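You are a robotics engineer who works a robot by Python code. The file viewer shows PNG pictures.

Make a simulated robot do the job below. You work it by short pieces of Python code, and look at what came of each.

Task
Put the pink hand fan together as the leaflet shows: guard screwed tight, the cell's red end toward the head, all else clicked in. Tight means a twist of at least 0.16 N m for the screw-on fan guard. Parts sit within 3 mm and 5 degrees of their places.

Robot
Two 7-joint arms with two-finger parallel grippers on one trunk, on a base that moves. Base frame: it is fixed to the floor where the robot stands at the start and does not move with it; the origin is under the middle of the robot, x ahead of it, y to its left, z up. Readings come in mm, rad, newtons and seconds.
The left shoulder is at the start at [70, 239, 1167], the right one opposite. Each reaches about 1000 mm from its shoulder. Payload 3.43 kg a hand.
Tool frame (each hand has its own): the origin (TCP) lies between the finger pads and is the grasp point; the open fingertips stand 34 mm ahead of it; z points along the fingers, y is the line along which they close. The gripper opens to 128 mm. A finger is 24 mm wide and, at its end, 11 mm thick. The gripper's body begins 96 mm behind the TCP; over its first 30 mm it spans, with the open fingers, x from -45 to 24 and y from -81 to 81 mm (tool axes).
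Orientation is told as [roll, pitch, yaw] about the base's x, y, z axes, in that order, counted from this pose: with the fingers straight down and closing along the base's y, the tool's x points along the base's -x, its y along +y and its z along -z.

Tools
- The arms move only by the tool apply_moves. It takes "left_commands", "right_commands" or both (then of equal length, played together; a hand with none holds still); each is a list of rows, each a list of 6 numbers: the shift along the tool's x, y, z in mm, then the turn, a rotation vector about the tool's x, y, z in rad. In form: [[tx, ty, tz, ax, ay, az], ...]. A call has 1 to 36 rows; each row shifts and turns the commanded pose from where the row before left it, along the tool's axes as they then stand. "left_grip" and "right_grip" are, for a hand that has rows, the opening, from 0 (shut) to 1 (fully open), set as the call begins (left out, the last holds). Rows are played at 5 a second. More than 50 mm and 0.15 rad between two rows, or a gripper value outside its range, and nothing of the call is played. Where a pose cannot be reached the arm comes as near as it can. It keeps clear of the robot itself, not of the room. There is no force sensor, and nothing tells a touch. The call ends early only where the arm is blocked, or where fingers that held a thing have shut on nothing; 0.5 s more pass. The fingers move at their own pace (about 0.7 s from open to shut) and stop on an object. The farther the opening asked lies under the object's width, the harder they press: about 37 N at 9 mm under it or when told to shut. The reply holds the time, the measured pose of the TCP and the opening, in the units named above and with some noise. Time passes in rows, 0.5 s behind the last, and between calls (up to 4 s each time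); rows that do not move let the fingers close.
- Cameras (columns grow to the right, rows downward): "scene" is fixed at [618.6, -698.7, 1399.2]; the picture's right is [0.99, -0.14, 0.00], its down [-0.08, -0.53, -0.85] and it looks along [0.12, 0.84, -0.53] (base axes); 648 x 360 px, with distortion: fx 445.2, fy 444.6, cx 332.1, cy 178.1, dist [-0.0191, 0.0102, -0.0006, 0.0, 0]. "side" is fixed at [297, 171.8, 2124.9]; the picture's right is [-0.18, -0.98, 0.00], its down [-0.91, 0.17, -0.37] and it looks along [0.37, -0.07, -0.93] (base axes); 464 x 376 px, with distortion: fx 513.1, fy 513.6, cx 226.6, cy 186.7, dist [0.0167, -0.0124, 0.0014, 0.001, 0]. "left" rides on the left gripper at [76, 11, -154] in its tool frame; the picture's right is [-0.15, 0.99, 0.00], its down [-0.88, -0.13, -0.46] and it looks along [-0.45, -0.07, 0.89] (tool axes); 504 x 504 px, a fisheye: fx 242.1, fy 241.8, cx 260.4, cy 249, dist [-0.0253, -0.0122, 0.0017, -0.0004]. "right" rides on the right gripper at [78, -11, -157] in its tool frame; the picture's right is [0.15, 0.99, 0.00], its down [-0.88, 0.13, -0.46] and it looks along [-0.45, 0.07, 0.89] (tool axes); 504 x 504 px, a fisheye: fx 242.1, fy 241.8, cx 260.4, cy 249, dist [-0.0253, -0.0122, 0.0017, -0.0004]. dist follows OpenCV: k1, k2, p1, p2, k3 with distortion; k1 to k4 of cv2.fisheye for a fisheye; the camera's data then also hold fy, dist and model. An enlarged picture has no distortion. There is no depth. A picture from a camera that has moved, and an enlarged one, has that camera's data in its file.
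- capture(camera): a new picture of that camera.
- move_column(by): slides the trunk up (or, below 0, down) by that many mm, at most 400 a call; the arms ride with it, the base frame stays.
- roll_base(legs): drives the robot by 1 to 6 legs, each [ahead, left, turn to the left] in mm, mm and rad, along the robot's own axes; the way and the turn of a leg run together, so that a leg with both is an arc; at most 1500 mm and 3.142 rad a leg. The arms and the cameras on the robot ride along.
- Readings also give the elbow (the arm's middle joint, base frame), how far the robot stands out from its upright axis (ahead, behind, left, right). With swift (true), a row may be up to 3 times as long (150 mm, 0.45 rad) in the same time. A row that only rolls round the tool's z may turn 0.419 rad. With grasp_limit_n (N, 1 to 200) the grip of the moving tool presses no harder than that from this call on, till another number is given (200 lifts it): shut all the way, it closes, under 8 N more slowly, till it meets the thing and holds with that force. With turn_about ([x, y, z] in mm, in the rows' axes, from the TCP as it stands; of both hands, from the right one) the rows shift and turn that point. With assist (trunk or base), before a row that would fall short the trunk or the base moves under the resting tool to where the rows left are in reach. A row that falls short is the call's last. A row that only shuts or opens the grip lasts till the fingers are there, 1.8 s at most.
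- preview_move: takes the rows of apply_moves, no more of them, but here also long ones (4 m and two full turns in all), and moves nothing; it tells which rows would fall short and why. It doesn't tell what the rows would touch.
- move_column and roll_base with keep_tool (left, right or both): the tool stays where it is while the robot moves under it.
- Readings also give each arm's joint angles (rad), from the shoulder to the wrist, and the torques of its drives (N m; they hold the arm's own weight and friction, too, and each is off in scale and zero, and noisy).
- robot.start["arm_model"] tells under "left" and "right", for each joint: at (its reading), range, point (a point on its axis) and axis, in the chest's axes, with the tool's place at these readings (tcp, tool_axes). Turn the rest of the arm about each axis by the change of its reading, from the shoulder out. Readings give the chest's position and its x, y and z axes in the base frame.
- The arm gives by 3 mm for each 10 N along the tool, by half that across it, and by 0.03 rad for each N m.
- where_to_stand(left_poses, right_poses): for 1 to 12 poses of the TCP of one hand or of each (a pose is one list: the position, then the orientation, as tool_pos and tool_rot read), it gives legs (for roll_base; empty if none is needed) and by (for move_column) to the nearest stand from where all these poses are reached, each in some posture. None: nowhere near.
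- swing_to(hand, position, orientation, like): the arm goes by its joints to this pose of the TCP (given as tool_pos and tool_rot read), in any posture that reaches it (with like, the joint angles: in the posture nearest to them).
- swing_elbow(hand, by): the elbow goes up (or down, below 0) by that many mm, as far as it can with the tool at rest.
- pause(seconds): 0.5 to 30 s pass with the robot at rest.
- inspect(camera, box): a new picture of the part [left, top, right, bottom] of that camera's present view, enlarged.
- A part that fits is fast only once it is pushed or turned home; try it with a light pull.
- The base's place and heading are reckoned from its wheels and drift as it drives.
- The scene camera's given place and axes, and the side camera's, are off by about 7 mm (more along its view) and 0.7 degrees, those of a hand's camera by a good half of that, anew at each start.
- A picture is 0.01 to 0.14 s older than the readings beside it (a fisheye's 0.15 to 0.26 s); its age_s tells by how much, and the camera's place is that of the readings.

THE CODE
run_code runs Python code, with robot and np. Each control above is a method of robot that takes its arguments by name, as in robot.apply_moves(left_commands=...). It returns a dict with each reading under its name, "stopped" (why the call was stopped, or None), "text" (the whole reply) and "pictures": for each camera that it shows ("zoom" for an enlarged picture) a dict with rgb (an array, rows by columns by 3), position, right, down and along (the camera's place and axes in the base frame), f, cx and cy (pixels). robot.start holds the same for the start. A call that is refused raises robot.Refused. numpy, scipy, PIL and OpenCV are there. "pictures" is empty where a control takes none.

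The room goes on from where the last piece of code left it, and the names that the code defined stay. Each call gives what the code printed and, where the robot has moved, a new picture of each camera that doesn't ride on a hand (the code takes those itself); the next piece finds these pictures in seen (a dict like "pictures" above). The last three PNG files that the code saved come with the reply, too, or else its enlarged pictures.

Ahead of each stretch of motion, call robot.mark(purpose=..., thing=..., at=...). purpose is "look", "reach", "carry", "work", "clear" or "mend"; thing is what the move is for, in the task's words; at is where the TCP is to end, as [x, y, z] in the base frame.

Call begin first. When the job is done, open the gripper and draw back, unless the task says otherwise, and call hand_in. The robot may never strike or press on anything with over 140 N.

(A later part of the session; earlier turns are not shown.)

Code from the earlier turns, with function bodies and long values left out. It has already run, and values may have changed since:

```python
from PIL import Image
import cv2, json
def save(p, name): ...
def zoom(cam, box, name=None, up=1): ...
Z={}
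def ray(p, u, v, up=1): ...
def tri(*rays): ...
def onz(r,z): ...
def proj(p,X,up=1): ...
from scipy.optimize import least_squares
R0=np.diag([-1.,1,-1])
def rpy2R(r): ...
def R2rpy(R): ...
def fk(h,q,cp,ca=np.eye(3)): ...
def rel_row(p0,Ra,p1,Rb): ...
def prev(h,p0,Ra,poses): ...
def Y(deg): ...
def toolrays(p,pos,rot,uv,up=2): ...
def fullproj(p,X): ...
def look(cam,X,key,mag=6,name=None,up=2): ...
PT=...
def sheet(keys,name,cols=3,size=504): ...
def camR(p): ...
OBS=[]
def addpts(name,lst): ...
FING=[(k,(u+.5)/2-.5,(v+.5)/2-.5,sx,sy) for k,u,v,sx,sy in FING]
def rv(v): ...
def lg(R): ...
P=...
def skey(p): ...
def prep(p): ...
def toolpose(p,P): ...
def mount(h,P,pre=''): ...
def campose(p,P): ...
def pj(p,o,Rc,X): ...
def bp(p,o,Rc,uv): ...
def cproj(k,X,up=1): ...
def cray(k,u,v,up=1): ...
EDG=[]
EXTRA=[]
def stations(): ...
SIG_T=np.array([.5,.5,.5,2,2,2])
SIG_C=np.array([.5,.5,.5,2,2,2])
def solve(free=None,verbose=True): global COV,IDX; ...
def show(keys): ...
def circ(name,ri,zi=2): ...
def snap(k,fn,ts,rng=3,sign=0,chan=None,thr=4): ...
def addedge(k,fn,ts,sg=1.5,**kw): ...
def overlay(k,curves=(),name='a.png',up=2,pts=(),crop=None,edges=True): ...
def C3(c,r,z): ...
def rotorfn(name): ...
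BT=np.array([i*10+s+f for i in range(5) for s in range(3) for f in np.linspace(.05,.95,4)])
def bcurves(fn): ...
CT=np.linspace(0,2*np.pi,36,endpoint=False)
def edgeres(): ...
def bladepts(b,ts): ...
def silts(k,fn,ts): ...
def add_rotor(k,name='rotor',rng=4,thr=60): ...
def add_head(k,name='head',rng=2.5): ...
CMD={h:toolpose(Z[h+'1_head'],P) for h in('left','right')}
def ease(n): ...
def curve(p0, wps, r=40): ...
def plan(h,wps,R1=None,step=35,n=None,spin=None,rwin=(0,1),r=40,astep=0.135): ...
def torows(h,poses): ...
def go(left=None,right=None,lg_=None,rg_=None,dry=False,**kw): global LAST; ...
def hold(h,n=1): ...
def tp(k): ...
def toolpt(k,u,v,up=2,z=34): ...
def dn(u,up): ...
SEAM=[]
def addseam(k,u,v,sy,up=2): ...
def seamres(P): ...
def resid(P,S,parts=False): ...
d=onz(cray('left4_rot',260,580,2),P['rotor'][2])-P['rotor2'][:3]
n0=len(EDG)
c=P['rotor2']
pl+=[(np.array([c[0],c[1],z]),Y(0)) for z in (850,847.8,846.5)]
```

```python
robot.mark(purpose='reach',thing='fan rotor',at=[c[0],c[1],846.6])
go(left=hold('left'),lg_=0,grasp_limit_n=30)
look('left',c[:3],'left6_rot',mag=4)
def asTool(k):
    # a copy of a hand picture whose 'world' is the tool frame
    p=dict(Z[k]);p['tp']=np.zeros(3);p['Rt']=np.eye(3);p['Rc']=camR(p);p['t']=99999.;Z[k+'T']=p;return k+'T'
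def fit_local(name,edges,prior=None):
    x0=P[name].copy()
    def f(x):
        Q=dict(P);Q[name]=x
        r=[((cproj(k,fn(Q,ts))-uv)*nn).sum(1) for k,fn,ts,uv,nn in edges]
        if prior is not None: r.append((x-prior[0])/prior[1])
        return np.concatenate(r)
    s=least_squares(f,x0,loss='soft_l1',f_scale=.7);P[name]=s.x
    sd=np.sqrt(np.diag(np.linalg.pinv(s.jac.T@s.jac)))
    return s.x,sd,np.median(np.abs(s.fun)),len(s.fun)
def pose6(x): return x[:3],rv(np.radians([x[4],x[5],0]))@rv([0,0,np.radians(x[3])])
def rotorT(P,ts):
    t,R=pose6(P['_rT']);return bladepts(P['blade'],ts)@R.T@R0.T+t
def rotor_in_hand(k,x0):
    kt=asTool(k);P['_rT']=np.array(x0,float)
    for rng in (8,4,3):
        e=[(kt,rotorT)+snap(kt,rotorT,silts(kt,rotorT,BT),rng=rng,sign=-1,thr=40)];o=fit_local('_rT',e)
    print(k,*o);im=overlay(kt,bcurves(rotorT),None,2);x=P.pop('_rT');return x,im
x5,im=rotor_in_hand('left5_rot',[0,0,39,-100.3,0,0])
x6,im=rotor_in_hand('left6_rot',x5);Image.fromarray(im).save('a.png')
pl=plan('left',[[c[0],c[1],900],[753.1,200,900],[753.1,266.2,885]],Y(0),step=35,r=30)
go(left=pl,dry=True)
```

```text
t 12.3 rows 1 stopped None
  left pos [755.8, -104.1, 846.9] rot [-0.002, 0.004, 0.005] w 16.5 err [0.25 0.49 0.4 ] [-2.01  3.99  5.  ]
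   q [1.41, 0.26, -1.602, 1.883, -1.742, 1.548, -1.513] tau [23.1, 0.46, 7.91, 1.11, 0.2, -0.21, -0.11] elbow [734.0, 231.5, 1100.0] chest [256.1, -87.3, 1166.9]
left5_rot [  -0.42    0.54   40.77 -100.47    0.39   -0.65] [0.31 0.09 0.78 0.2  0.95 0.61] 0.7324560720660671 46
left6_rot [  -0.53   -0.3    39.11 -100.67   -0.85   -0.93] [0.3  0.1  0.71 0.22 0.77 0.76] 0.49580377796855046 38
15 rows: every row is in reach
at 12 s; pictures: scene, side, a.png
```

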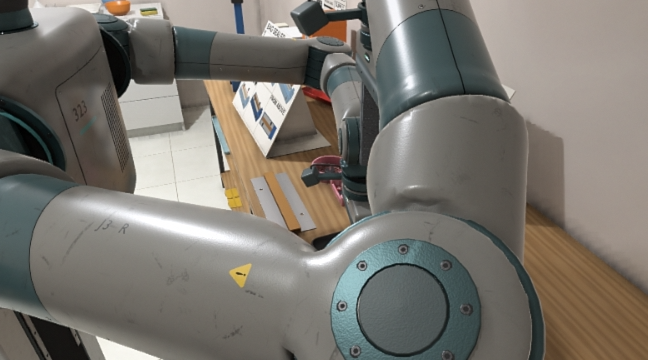

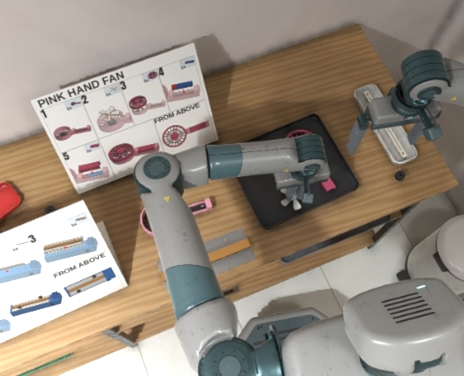

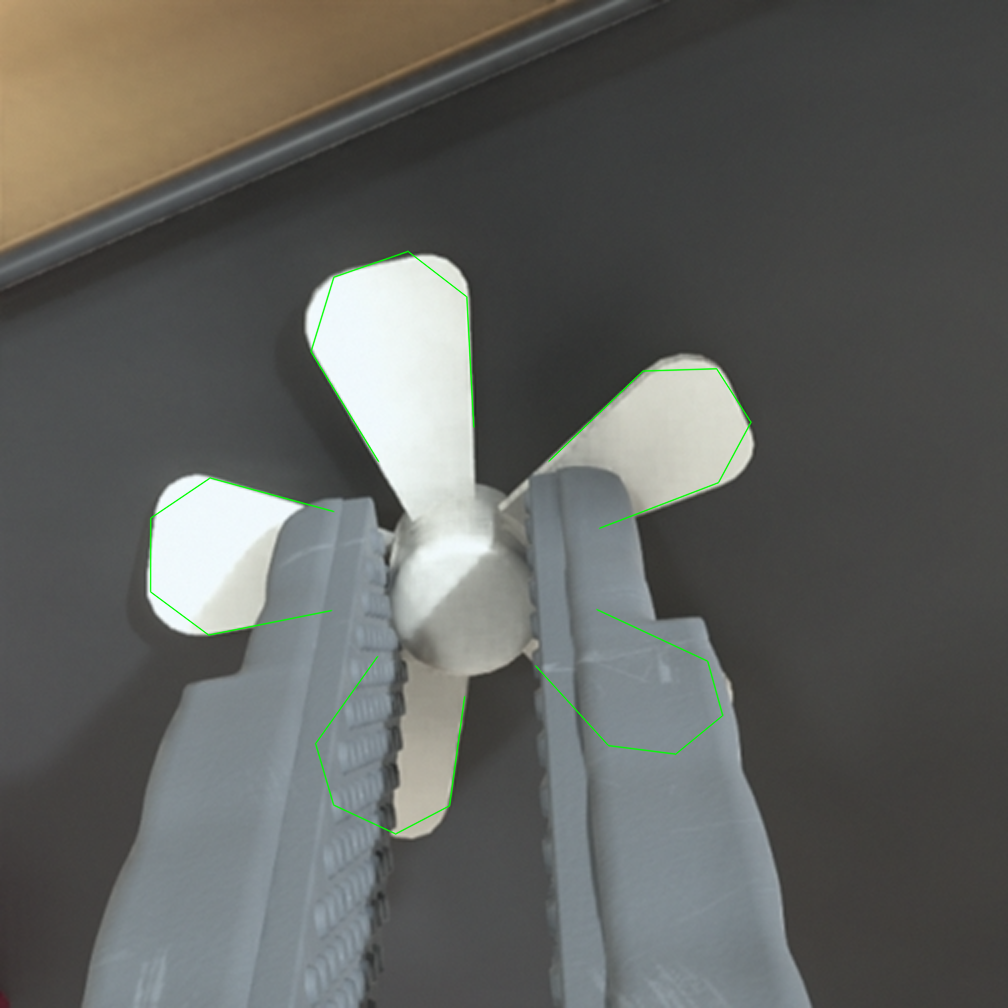

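```python
robot.mark(purpose='carry',thing='fan rotor',at=[753.1,266.2,878])
go(left=plan('left',[[c[0],c[1],875],[c[0],-70,900]],Y(0),step=25,r=20))
r=robot.swing_elbow(hand='left',by=110);LAST=r;print(r['text'])
```

```text
t 14.0 rows 6 stopped None
  left pos [755.0, -69.9, 900.2] rot [-0.002, 0.004, 0.005] w 16.5 err [-0.55  0.1   0.2 ] [-2.01  3.99  5.  ]
   q [1.484, 0.342, -1.541, 1.963, -1.649, 1.6, -1.522] tau [22.12, 0.89, 6.8, 1.51, 0.23, -0.33, -0.05] elbow [732.3, 266.5, 1130.2] chest [256.1, -87.1, 1166.9]
t: 15.2
left_tool_pos: [754.7, -70.2, 900.0]
left_tool_rot: [-0.001, 0.004, 0.005]
left_grip_width: 16.5
left_joint angles: [1.785, 0.297, -1.911, 1.962, -1.482, 1.239, -1.524]
left_joint torques: [22.59, 1.13, 7.26, -1.43, 0.15, -0.41, -0.18]
left_elbow: [734.5, 249.9, 1246.5]
right_tool_pos: [742.4, -264.5, 1130.4]
right_tool_rot: [0.0, 0.002, 0.005]
right_grip_width: 128.1
right_joint angles: [1.665, 0.649, -1.093, 2.03, -1.243, 2.007, -1.669]
right_joint torques: [24.24, 1.57, 9.38, 0.24, 0.24, 0.15, 0.38]
right_elbow: [678.8, -561.1, 1217.4]
trunk travel left (down, up): [-647.0, 293.0]
robot x, y, heading: [249.6, -89.3, 0.007]
stands out: [571.0, 299.0, 404.0, 558.0]
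chest position: [255.8, -87.6, 1167.2]
chest axes: [[1.0, 0.0043, -0.0041], [-0.0043, 1.0, 0.001], [0.0041, -0.001, 1.0]]
at 15 s; pictures: scene, side
```

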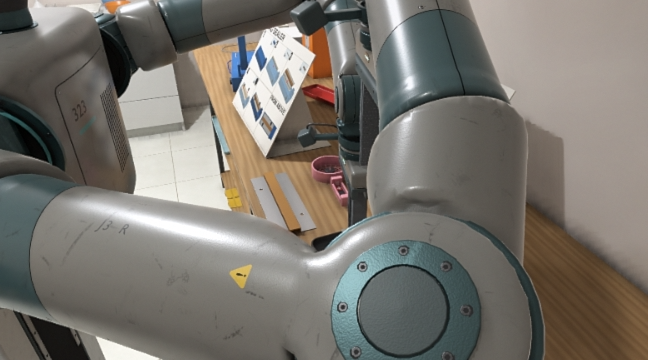

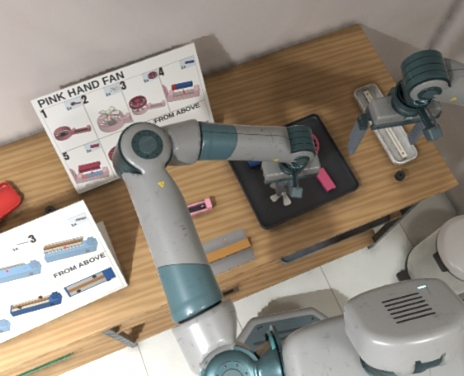

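```python
CMD['left']=(CMD['left'][0],rpy2R([-0.001,0.002,0.002]))
go(left=plan('left',[[753.1,235,900],[753.1,266.2,878]],Y(0),step=38,r=30))
H=np.r_[P['head'][:2],825]
look('left',H,'left7_head',mag=3.5,name='a.png');look('scene',H,'scene7_head',name='b.png');look('right',H,'right7_head');look('side',H,'side7_head')
for k in ['bay','plate','plate2','guard']: look('left',PT[k],'left7_'+k)
sheet(['right7_head','side7_head']+['left7_'+k for k in ['bay','plate','plate2','guard']],'c.png')
```

```text
t 18.7 rows 12 stopped None
  left pos [751.8, 265.1, 876.9] rot [-0.002, 0.004, 0.005] w 16.5 err [-1.3 -1.1 -1.1] [-2.01  3.99  5.  ]
   q [1.857, 1.068, -2.094, 2.094, -1.587, 1.267, -2.147] tau [15.65, -3.47, 7.51, 0.39, 0.07, -0.44, -0.09] elbow [545.4, 513.5, 1217.4] chest [255.8, -85.1, 1166.9]
at 19 s; pictures: scene, side, a.png, b.png, c.png
```

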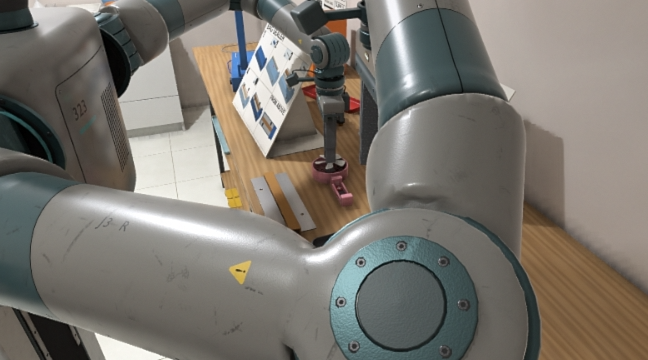

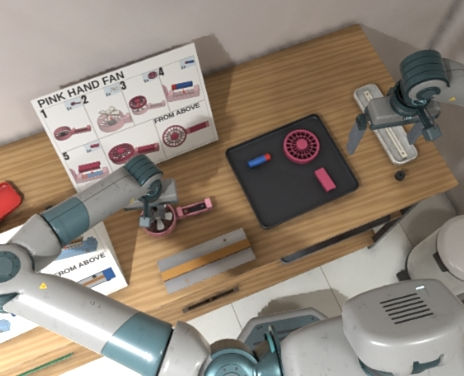

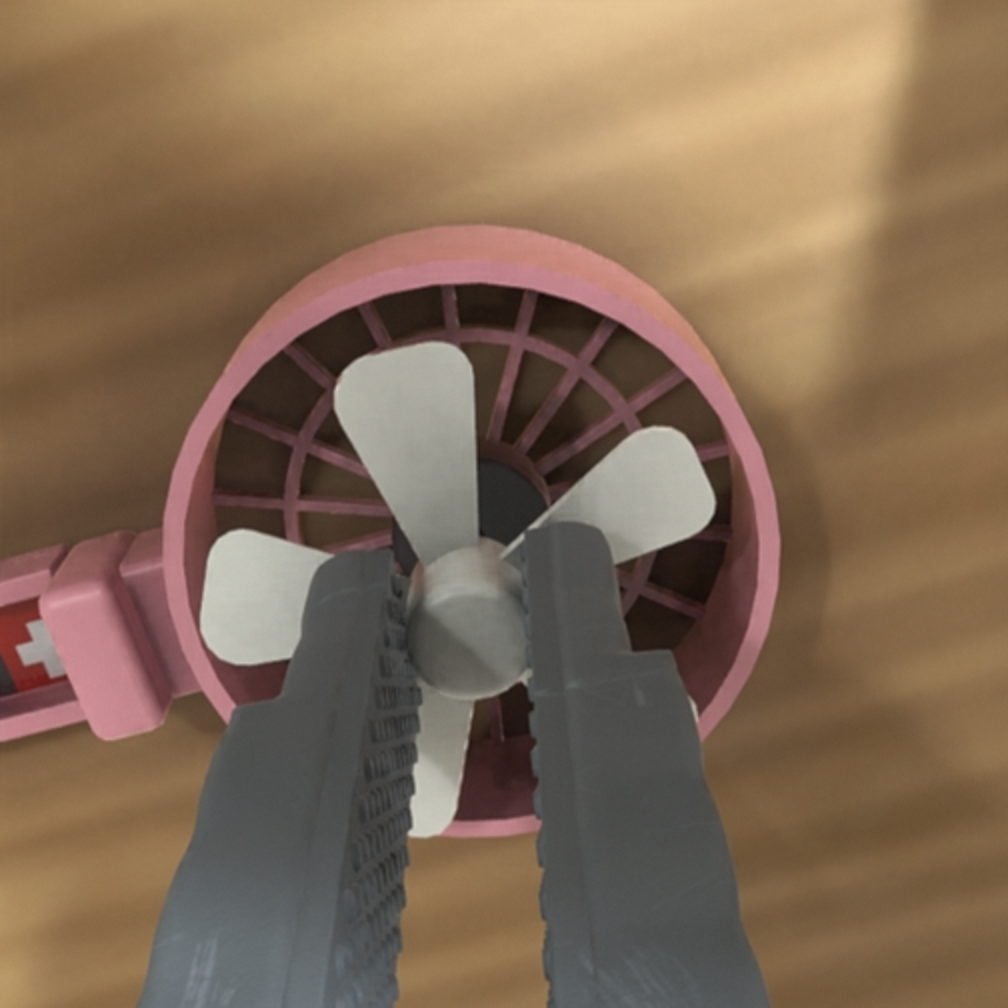

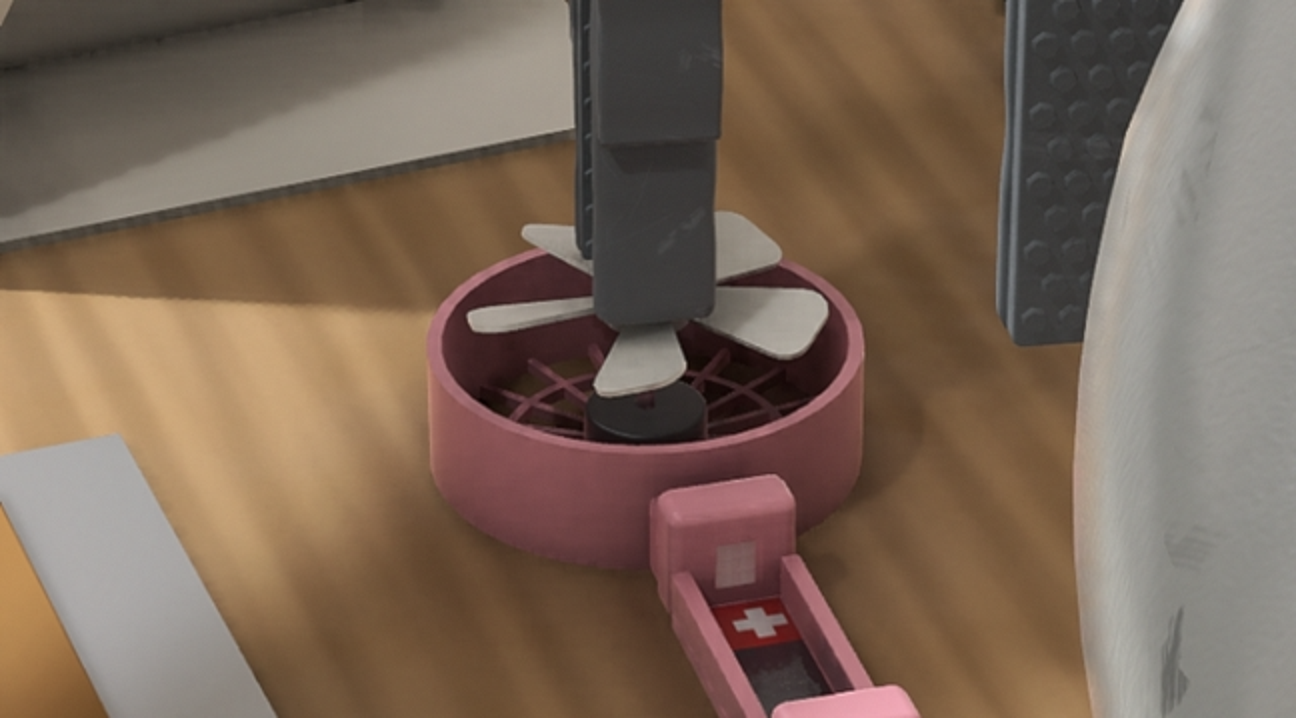

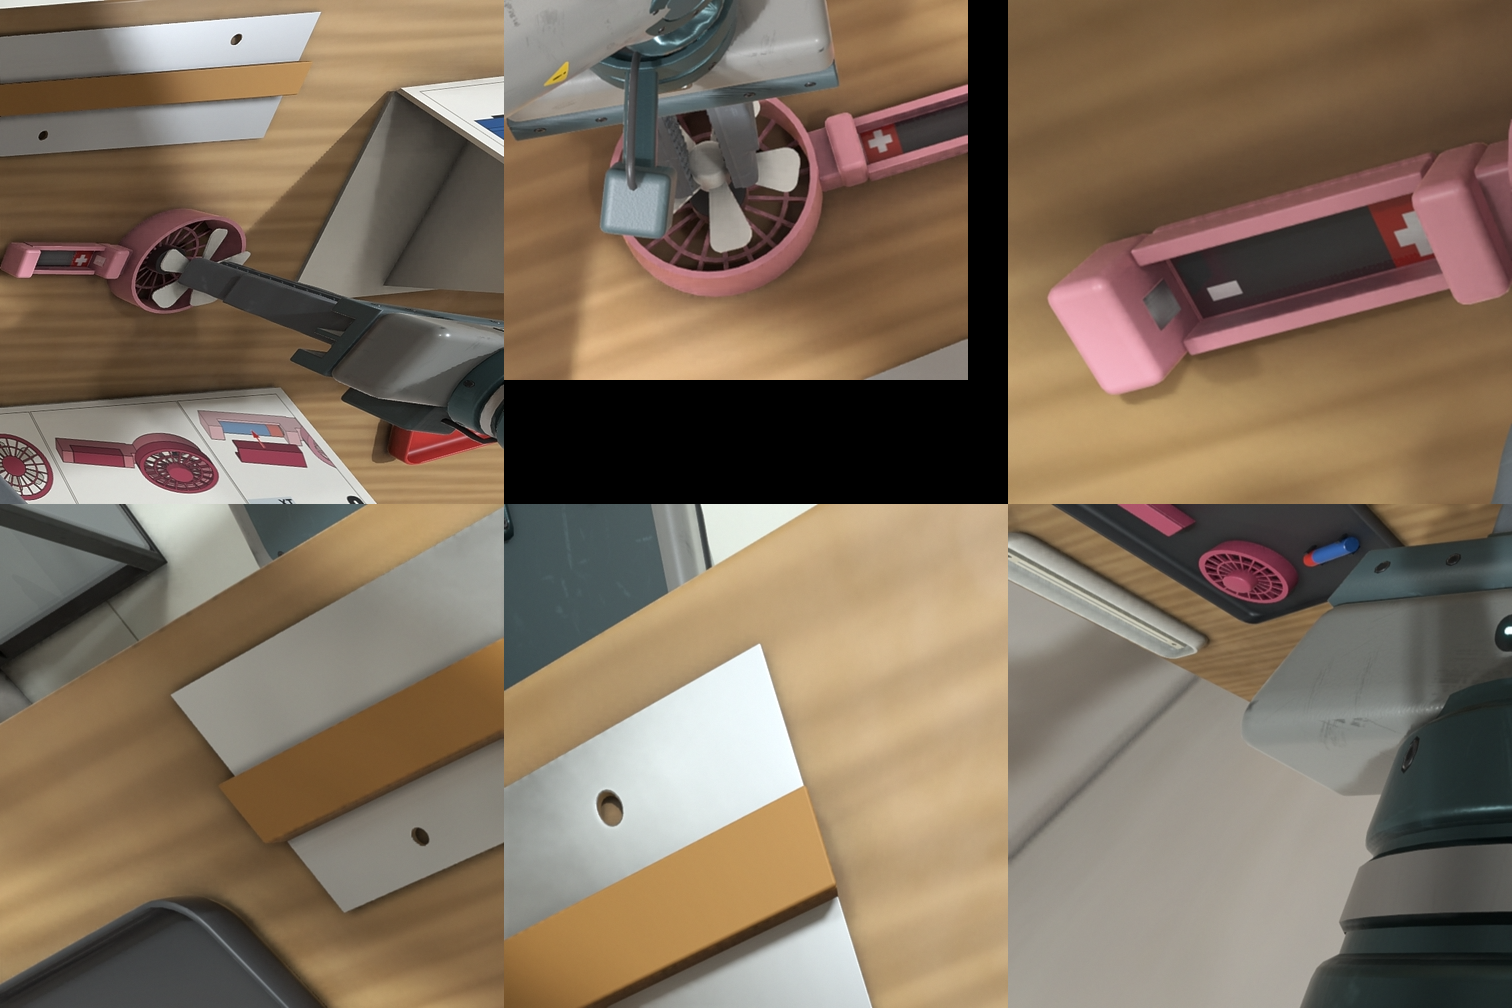

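```python
addpts('minus',[('left7_bay',1224.5,291)])
addpts('hA',[('left7_plate',420.5,836)]);addpts('hB',[('left7_plate2',610,807)])
addpts('P1',[('left7_plate2',760,644)]);addpts('P3',[('left7_plate',345,913)]);addpts('P4',[('left7_plate',171,694)])
solve(free=['S_left_18.7'],verbose=False)
def add_head(k,name='head',rng=2.5):
    return addedge(k,circ(name,3),CT,rng=rng,sign=0,thr=5),addedge(k,circ(name,4),CT,rng=rng,sign=1,thr=15)
add_head('left7_head');add_head('left7_guard','guard');add_head('scene7_head')
def rotor6(name):
    def fn(P,ts):
        t,R=pose6(P[name]);return bladepts(P['blade'],ts)@R.T+t
    return fn
t,R=tp('left7_head');P['rotor3']=np.r_[t+R@x6[:3],x6[3],0,0]
n0=len(EDG);fn=rotor6('rotor3')
for rng in (4,2.5):
    del EDG[n0:]
    for k in ['left7_head','scene7_head','side7_head']: addedge(k,fn,silts(k,fn,BT),rng=rng,sign=-1,chan=[0,1,0],thr=17)
    solve(free=['rotor3','S_left_18.7'],verbose=False)
solve();show(['head','rotor3','Xmotor','guard','left','XP3']);t,R=tp('left7_head')
print('rotor in tool',R.T@(P['rotor3'][:3]-t),'offset',P['rotor3'][:3]-P['head'][:3])
hd=P['head']
overlay('left7_head',bcurves(fn)+[C3(hd,hd[3],hd[2])],'a.png',2)
overlay('scene7_head',bcurves(fn)+[C3(hd,hd[3],hd[2])],'b.png',4,crop=(800,350,1850,1150))
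```

```text
left7_head tool [752.93 265.88 876.84] rpy mrad [0.42 2.66 5.48] tips [752.84 265.89 842.84]
rms pts 0.5920811110293236 fing 0.48917908899499973
  out ('c1', 'side0_cover', 171, 144) [ 0.42 -2.13]
  out ('hub', 'side0_rotor', 234, 186) [-2.18  0.31]
head [752.45 265.63 827.71  45.91  42.74] +- [0.39 0.31 0.65 0.06 0.05]
rotor3 [ 752.91  265.24  838.14 -100.2    -0.37   -0.41] +- [0.39 0.32 0.65 0.19 0.33 0.31]
Xmotor [752.42 265.82 811.24] +- [0.44 0.41 0.74]
guard [ 899.37 -161.52  818.32   49.9    43.74] +- [0.41 0.29 0.64 0.07 0.08]
left [ 8.14  3.34 -7.25 -0.28  1.13 -2.89] +- [0.36 0.26 0.51 1.09 1.41 0.91]
XP3 [694.11  48.57 802.  ] +- [0.39 0.35 0.71]
left7_head tool [752.62 265.68 877.08] rpy mrad [-0.85  2.98  6.22] tips [752.52 265.65 843.08]
rotor in tool [-0.4  -0.41 38.94] offset [ 0.46 -0.4  10.44]
at 19 s; pictures: a.png, b.png
```

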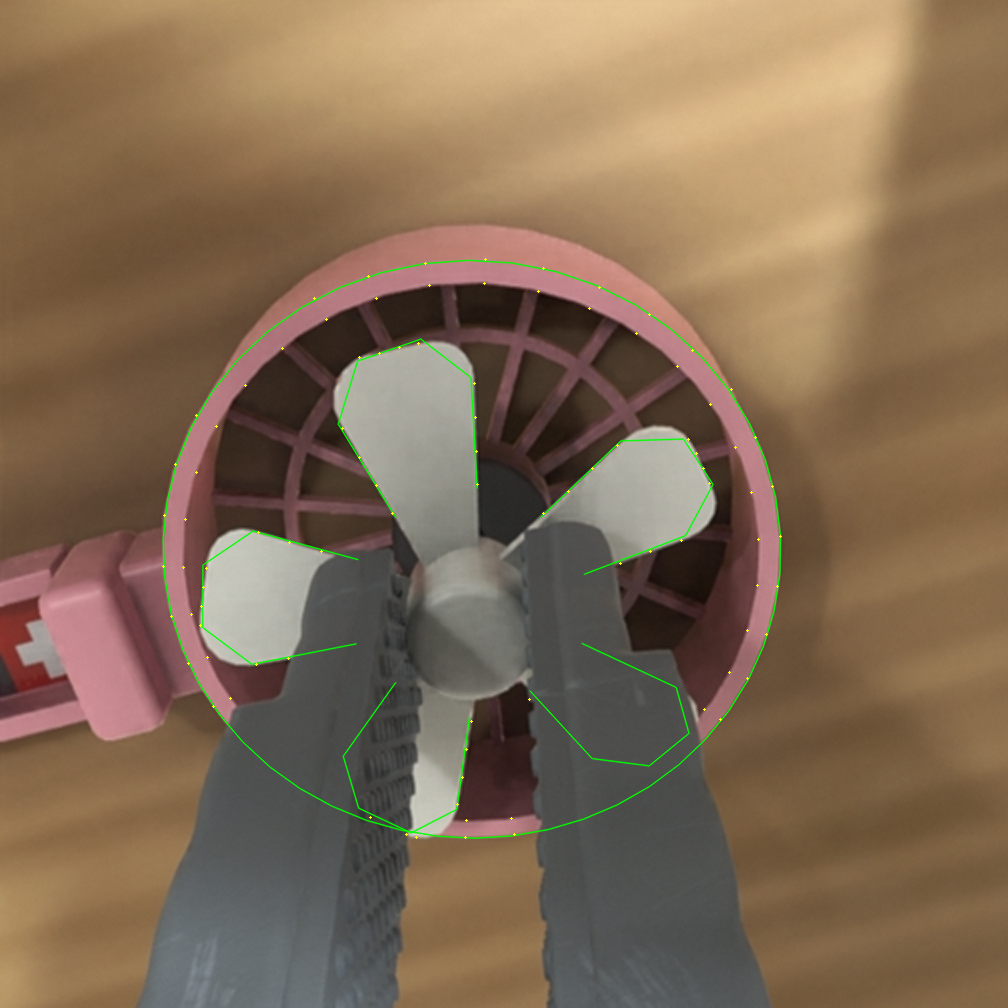

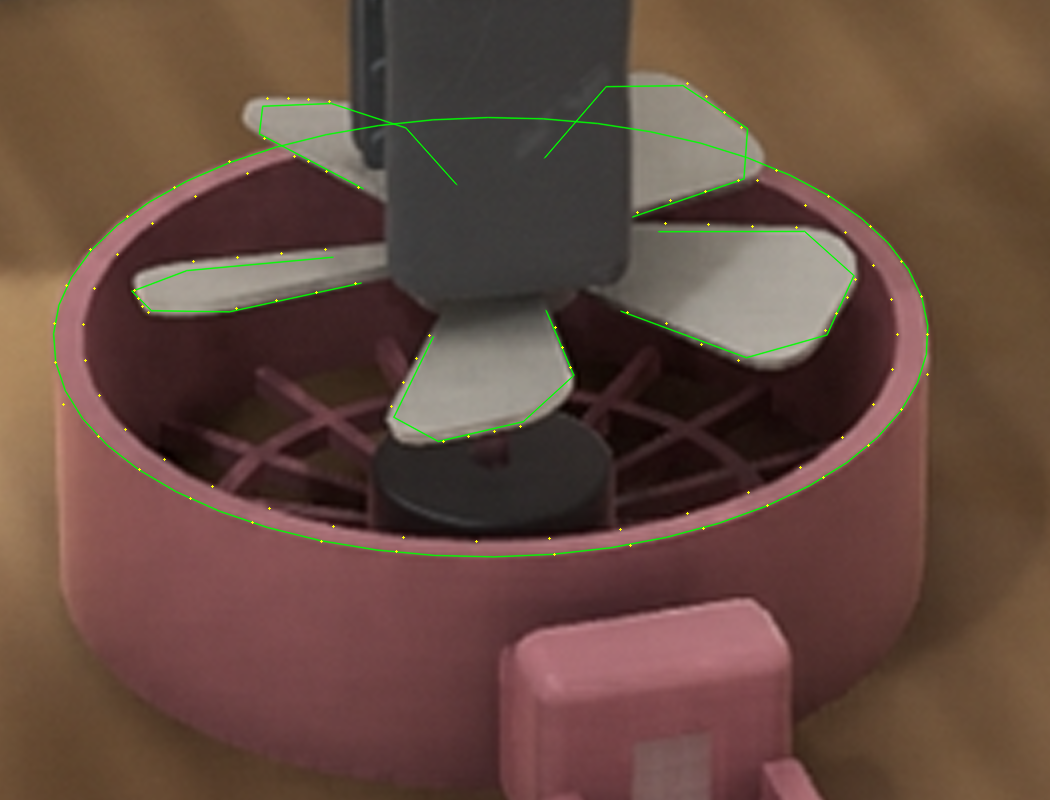

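```python
def jac(h,r):
    p,R,pts,axs=fk(h,r[h+'_joint angles'],np.array(r['chest position']),r['chest axes']);tip=p+34*R[:,2]
    return np.array([np.r_[np.cross(a,tip-q)/1000,a] for q,a in zip(pts,axs)])
def force(h,r,r0):
    d=np.array(r[h+'_joint torques'])-np.array(r0[h+'_joint torques']);J=jac(h,r)[:,:3];w=1/np.array([1,1,.7,.7,.2,.2,.2])
    return np.linalg.lstsq(J*w[:,None],d*w,rcond=None)[0]
def rel(h,d,**kw): return plan(h,[CMD[h][0]+np.array(d,float)],**kw)
def check_rotor(tag,x0,cams=('left','scene','side')):
    H=np.r_[P['head'][:2],822];ks=[]
    for cam in cams: look(cam,H,cam+tag,mag=3.5 if cam=='left' else 6);ks.append(cam+tag)
    # body shift from the fixed cameras
    P['_h']=P['head'].copy()
    for rng in (4,2.5):
        e=[(k,circ('_h',4))+snap(k,circ('_h',4),CT,rng=rng,sign=1,thr=15) for k in ks if k[0]=='s']
        o=fit_local('_h',e,(P['head'],np.array([9,9,3,.01,.01])))
    print('head shift',o[0][:3]-P['head'][:3],o[1][:3])
    k='left'+tag;s=skey(Z[k]);P[s]=np.zeros(6)
    for rng in (7,3):
        e=[(k,circ('_h',4))+snap(k,circ('_h',4),CT,rng=rng,sign=1,thr=15)];fit_local(s,e,(np.zeros(6),SIG_T*1.5))
    P['_r']=np.array(x0,float);fn=rotor6('_r')
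    for rng in (7,4,2.5):
        e=[(k,fn)+snap(k,fn,silts(k,fn,BT),rng=rng,sign=-1,chan=[0,1,0],thr=12) for k in ks];o=fit_local('_r',e)
    t,R=toolpose(Z['left'+tag],P)
    print('rotor - head',o[0][:3]-P['_h'][:3],'angles',o[0][3:],'sd',o[1],'res',o[2:],'in tool',R.T@(o[0][:3]-t))
    hd=P['_h']
    overlay('left'+tag,bcurves(fn)+[C3(hd,hd[3],hd[2])],'a.png',2)
    overlay('scene'+tag,bcurves(fn)+[C3(hd,hd[3],hd[2])],'b.png',4,crop=(800,350,1850,1150))
    P.pop('_h');return P.pop('_r')
r0=LAST
robot.mark(purpose='carry',thing='fan rotor',at=[752.2,266.1,861])
r=go(left=rel('left',[-0.45,0.4,-16],step=5));print(force('left',r,r0))
x8=check_rotor('8',P['rotor3']+[-.45,.4,-16,0,0,0])
```

```text
t 20.2 rows 6 stopped None
  left pos [751.3, 266.1, 862.3] rot [-0.003, -0.005, 0.005] w 16.5 err [-1.35 -0.5   0.3 ] [-2.99 -5.01  4.99]
   q [1.826, 1.07, -2.101, 2.098, -1.625, 1.239, -2.136] tau [14.78, -2.54, 6.75, 0.87, 0.11, -0.41, -0.04] elbow [547.2, 517.8, 1205.8] chest [255.8, -85.1, 1166.9]
[-0.37  0.03 -1.9 ]
head shift [-0.29  0.12 -0.1 ] [0.1  0.14 0.15]
rotor - head [-0.37 -0.13 -4.15] angles [-100.4    -1.33   -0.77] sd [0.08 0.08 0.12 0.15 0.3  0.27] res (np.float64(0.4661976891716474), 116) in tool [-0.3  -0.37 38.85]
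at 20 s; pictures: scene, side, a.png, b.png
```

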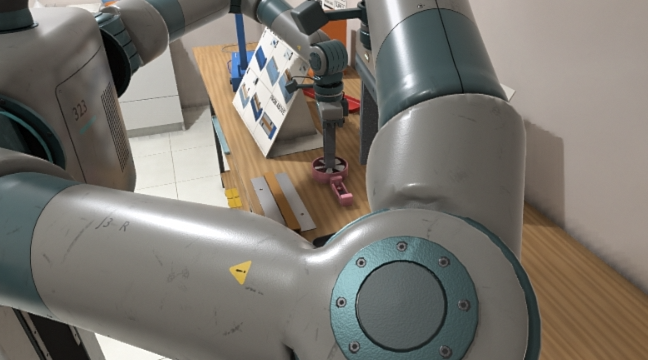

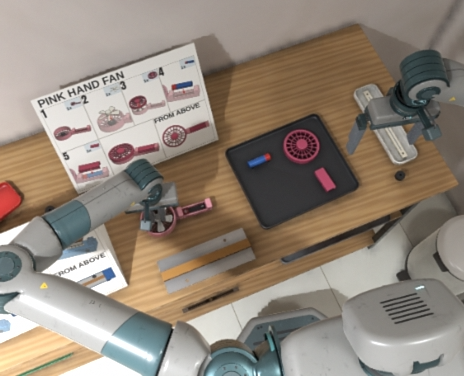

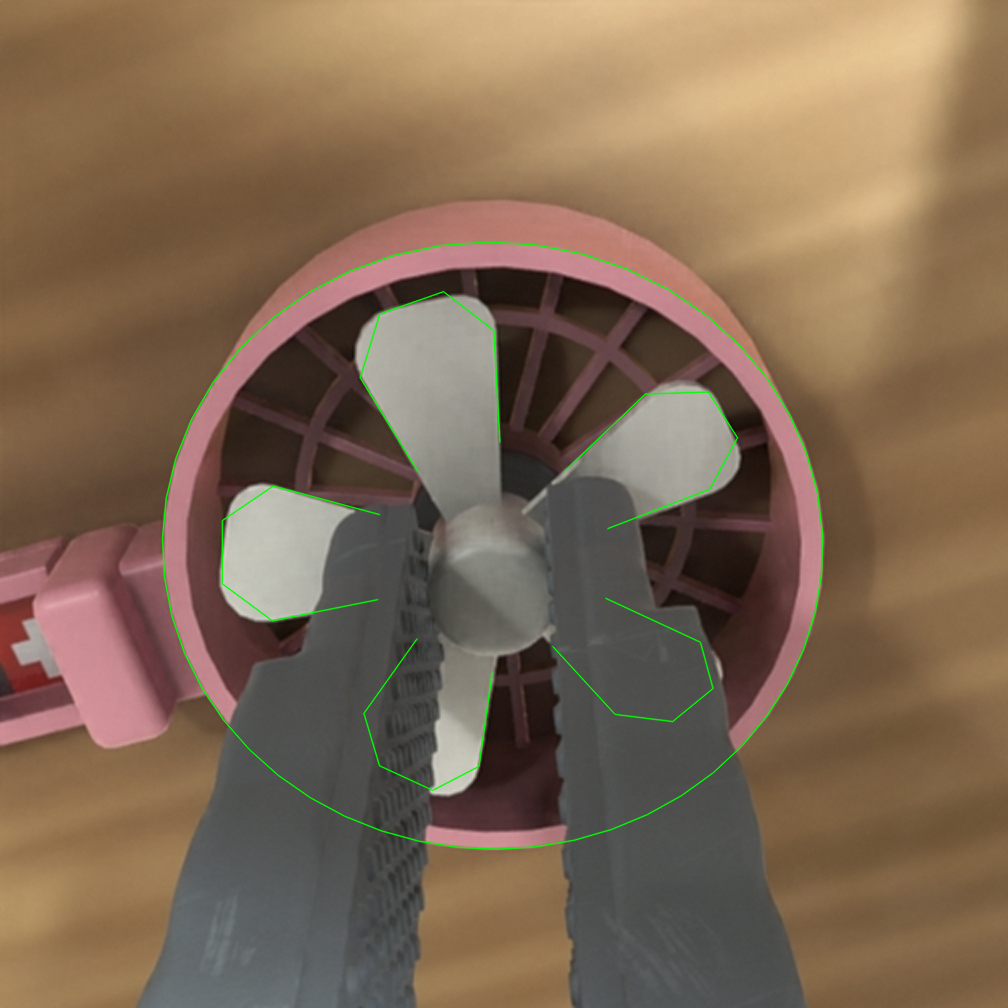

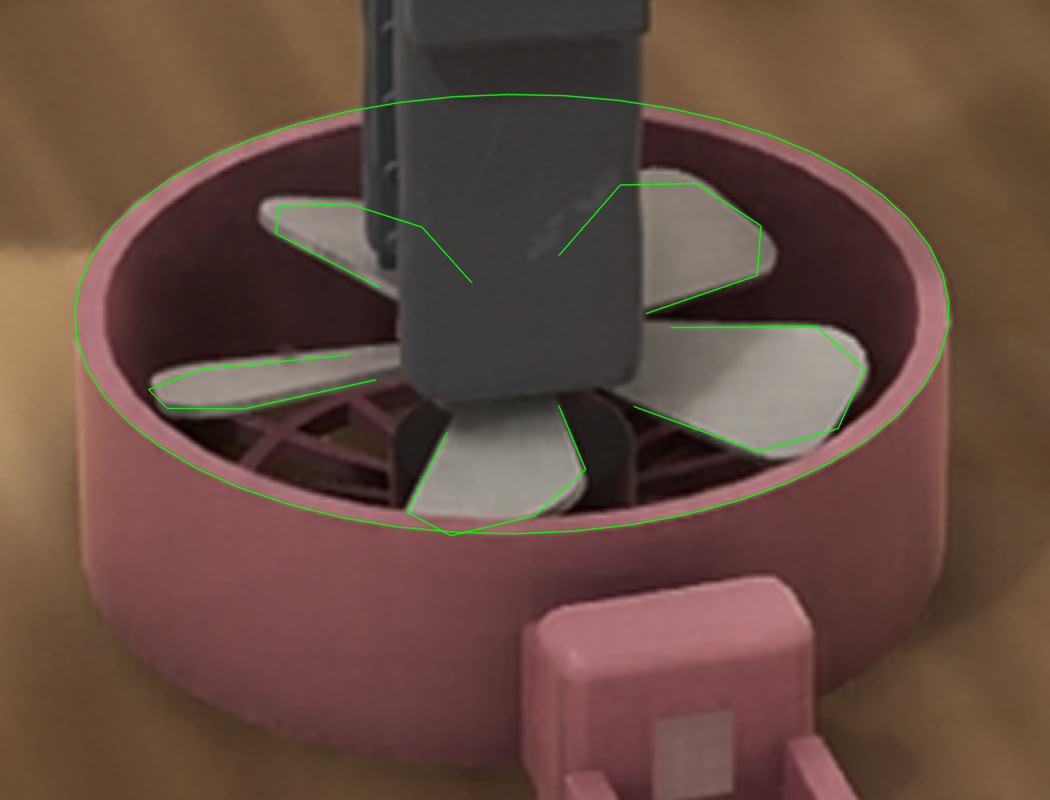

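```python
r0=LAST
robot.mark(purpose='work',thing='fan rotor',at=[752.2,266.1,855])
r=go(left=rel('left',[0.3,0,-12],step=3.5));print(force('left',r,r0))
x9=check_rotor('9',x8+[0,0,r['left_tool_pos'][2]-r0['left_tool_pos'][2],0,0,0])
```

```text
t 21.7 rows 6 stopped None
  left pos [751.7, 265.6, 854.0] rot [-0.001, -0.005, 0.005] w 16.5 err [-1.25 -1.    4.  ] [-0.99 -5.    5.  ]
   q [1.808, 1.065, -2.101, 2.089, -1.637, 1.229, -2.136] tau [12.08, -3.92, 3.73, -0.47, -0.08, -0.64, -0.2] elbow [547.2, 515.2, 1203.8] chest [254.4, -86.8, 1166.6]
[ 1.56 -0.19 -9.31]
head shift [-0.39 -0.78 -0.07] [0.11 0.14 0.15]
rotor - head [ -0.13   0.51 -11.31] angles [-100.2    -0.63   -0.09] sd [0.1  0.09 0.15 0.19 0.42 0.31] res (np.float64(0.7442952423043686), 105) in tool [-0.04 -0.19 37.67]
at 22 s; pictures: scene, side, a.png, b.png
```

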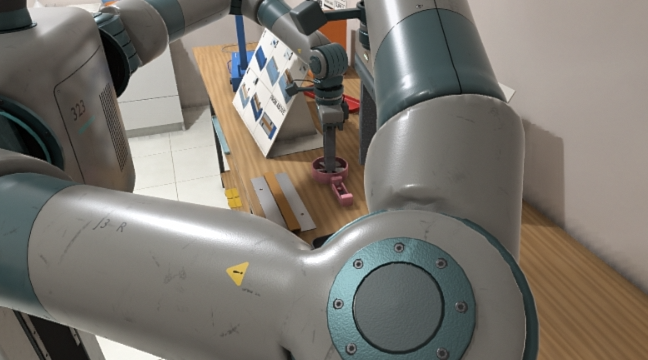

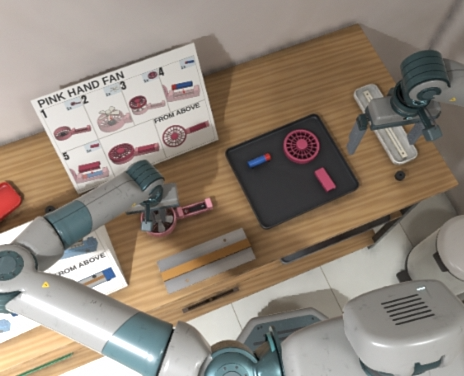

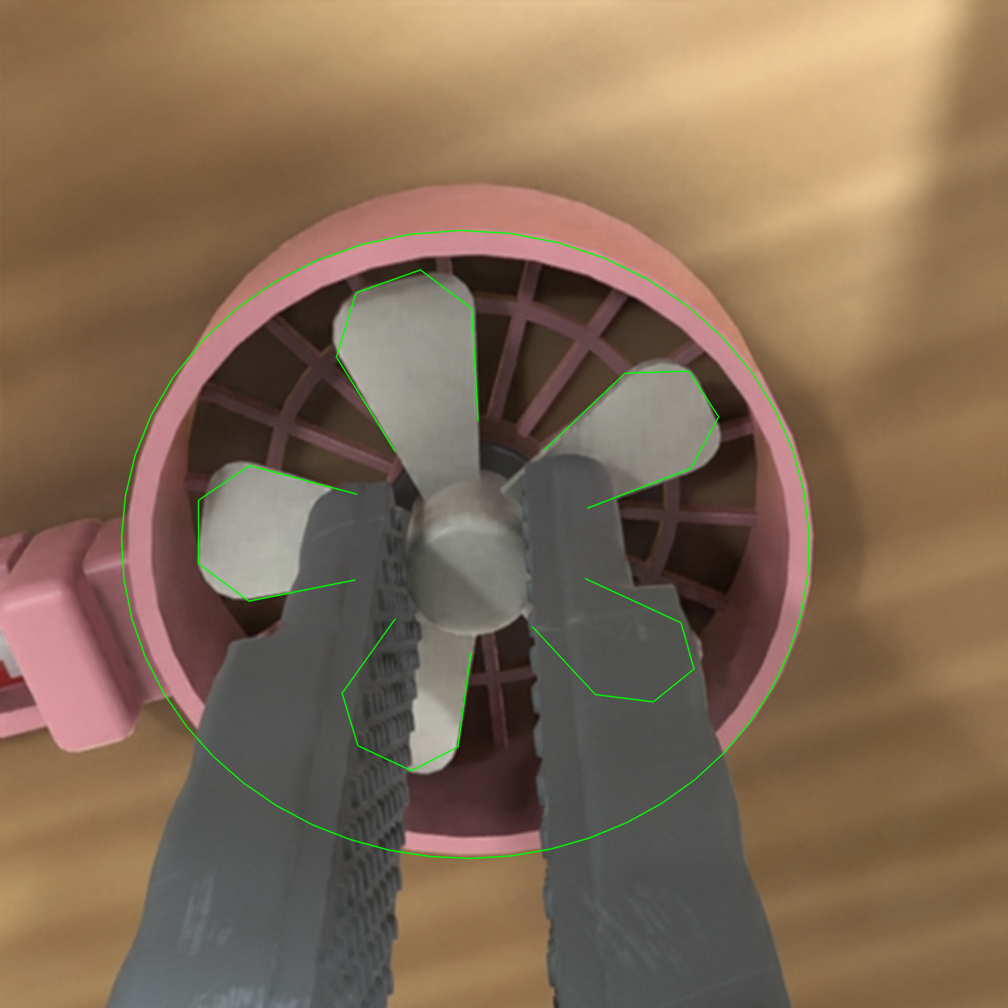

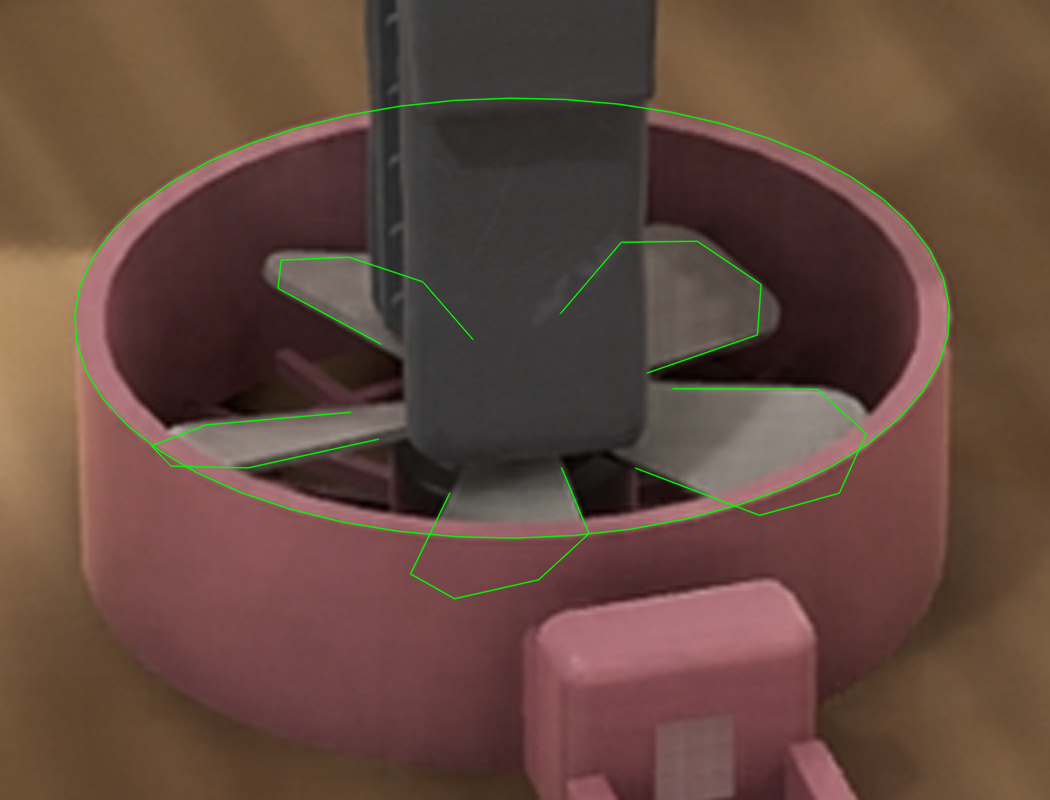

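```python
robot.mark(purpose='work',thing='fan rotor',at=[752.2,266.1,858])
r=go(left=rel('left',[0,0,8.5],step=3.5));print(force('left',r,r0))
H=np.r_[P['head'][:2],822]
for cam in ('left','scene','side'): look(cam,H,cam+'10',mag=3.5 if cam=='left' else 6)
hd=P['head']
overlay('left10',[C3(hd,hd[3],hd[2])],'a.png',2)
overlay('scene10',[C3(hd,hd[3],hd[2])],'b.png',4,crop=(800,350,1850,1150))
```

```text
t 22.9 rows 4 stopped None
  left pos [750.4, 264.7, 858.0] rot [-0.003, -0.003, 0.005] w 16.5 err [-2.55 -1.9  -0.5 ] [-2.99 -3.01  5.  ]
   q [1.813, 1.068, -2.096, 2.094, -1.632, 1.237, -2.135] tau [17.1, -3.36, 6.81, 0.51, 0.26, -0.33, -0.01] elbow [548.2, 514.5, 1209.0] chest [254.2, -86.2, 1166.6]
[-0.48  0.14  3.1 ]
at 23 s; pictures: scene, side, a.png, b.png
```

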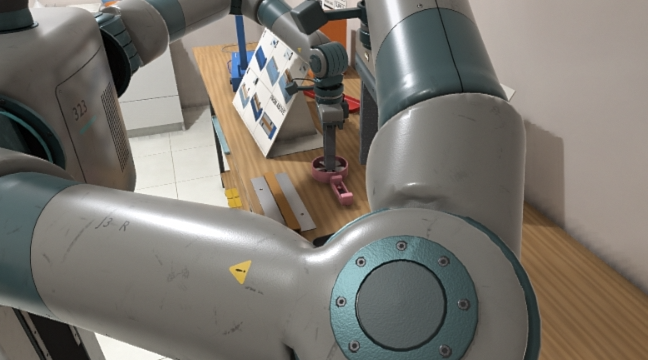

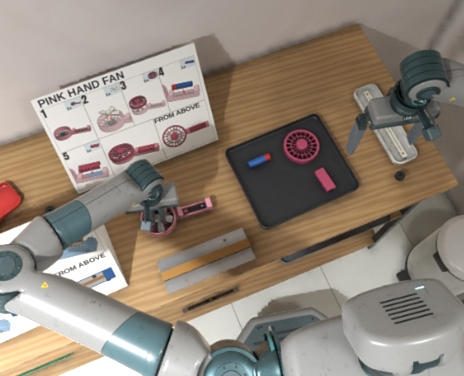

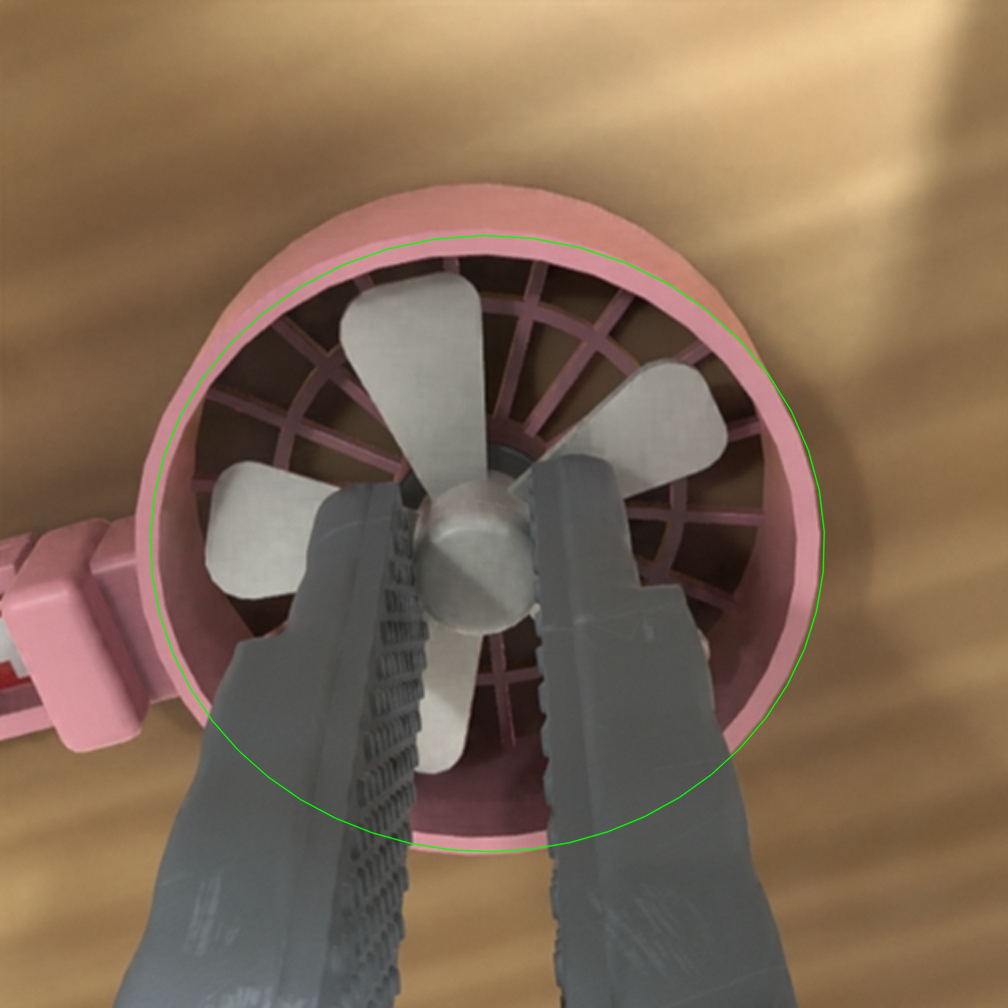

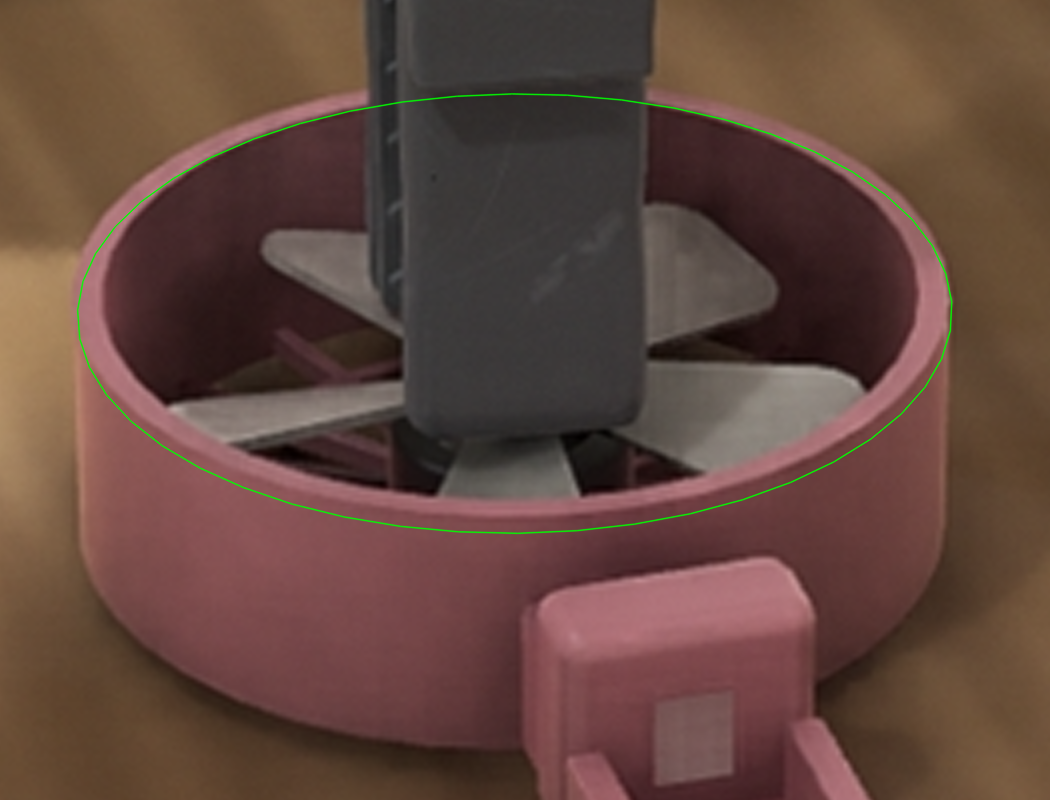

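```python
def rectify(k,o,ex,ey,xr,yr,s=10,grid=5):
    xs=np.arange(xr[0],xr[1],1/s);ys=np.arange(yr[1],yr[0],-1/s);gx,gy=np.meshgrid(xs,ys)
    X=np.array(o,float)+gx.reshape(-1,1)*np.array(ex,float)+gy.reshape(-1,1)*np.array(ey,float)
    uv=cproj(k,X).reshape(len(ys),len(xs),2).astype(np.float32)
    im=cv2.remap(Z[k]['rgb'].astype(np.uint8),uv[...,0],uv[...,1],cv2.INTER_CUBIC)
    for x in np.arange(np.ceil(xr[0]/grid)*grid,xr[1],grid):
        for y in np.arange(np.ceil(yr[0]/grid)*grid,yr[1],grid):
            cv2.circle(im,(int(round((x-xr[0])*s)),int(round((yr[1]-y)*s))),2 if y==0 else 1,(0,255,0),-1)
        if x%10==0: cv2.putText(im,'%d'%x,(int((x-xr[0])*s)-10,12),0,.4,(255,255,0),1)
    return im
g=P['guard']
ims=[rectify(k,[g[0],g[1],826.3],[1,0,0],[0,1,0],(-22,22),(-22,22),12) for k in ['right1_guard','scene0_guard','side0_guard']]
Image.fromarray(np.hstack(ims)).save('a.png')
hd=P['head'];d=P['Xplus'][:2]-hd[:2];d2=P['Xminus'][:2]-hd[:2]
print(np.linalg.norm(d),np.linalg.norm(d2),np.degrees(np.arctan2(d[1],d[0])),np.degrees(np.arctan2(d2[1],d2[0])),P['Xplus'],P['Xminus'],P['Xknob'],g)
a=np.arctan2(d2[1],d2[0]);ex=np.array([np.cos(a),np.sin(a),0]);ey=np.cross([0,0,1],ex)
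Image.fromarray(np.vstack([rectify(k,[hd[0],hd[1],826],ex,ey,(35,160),(-20,20),9) for k in ['left1_bay','left0_bay','left7_bay','side1_bay']])).save('b.png')
Image.fromarray(np.vstack([rectify(k,[hd[0],hd[1],813],ex,ey,(35,160),(-20,20),9) for k in ['left1_bay','left0_bay','left7_bay','scene0_bay']])).save('c.png')
```

```text
75.86152459673868 123.63694113438716 -80.3343865591911 -80.45779209827789 [765.19 190.85 803.87] [772.95 143.71 804.04] [ 899.04 -161.63  826.19] [ 899.37 -161.52  818.32   49.9    43.74]
at 23 s; pictures: a.png, b.png, c.png
```

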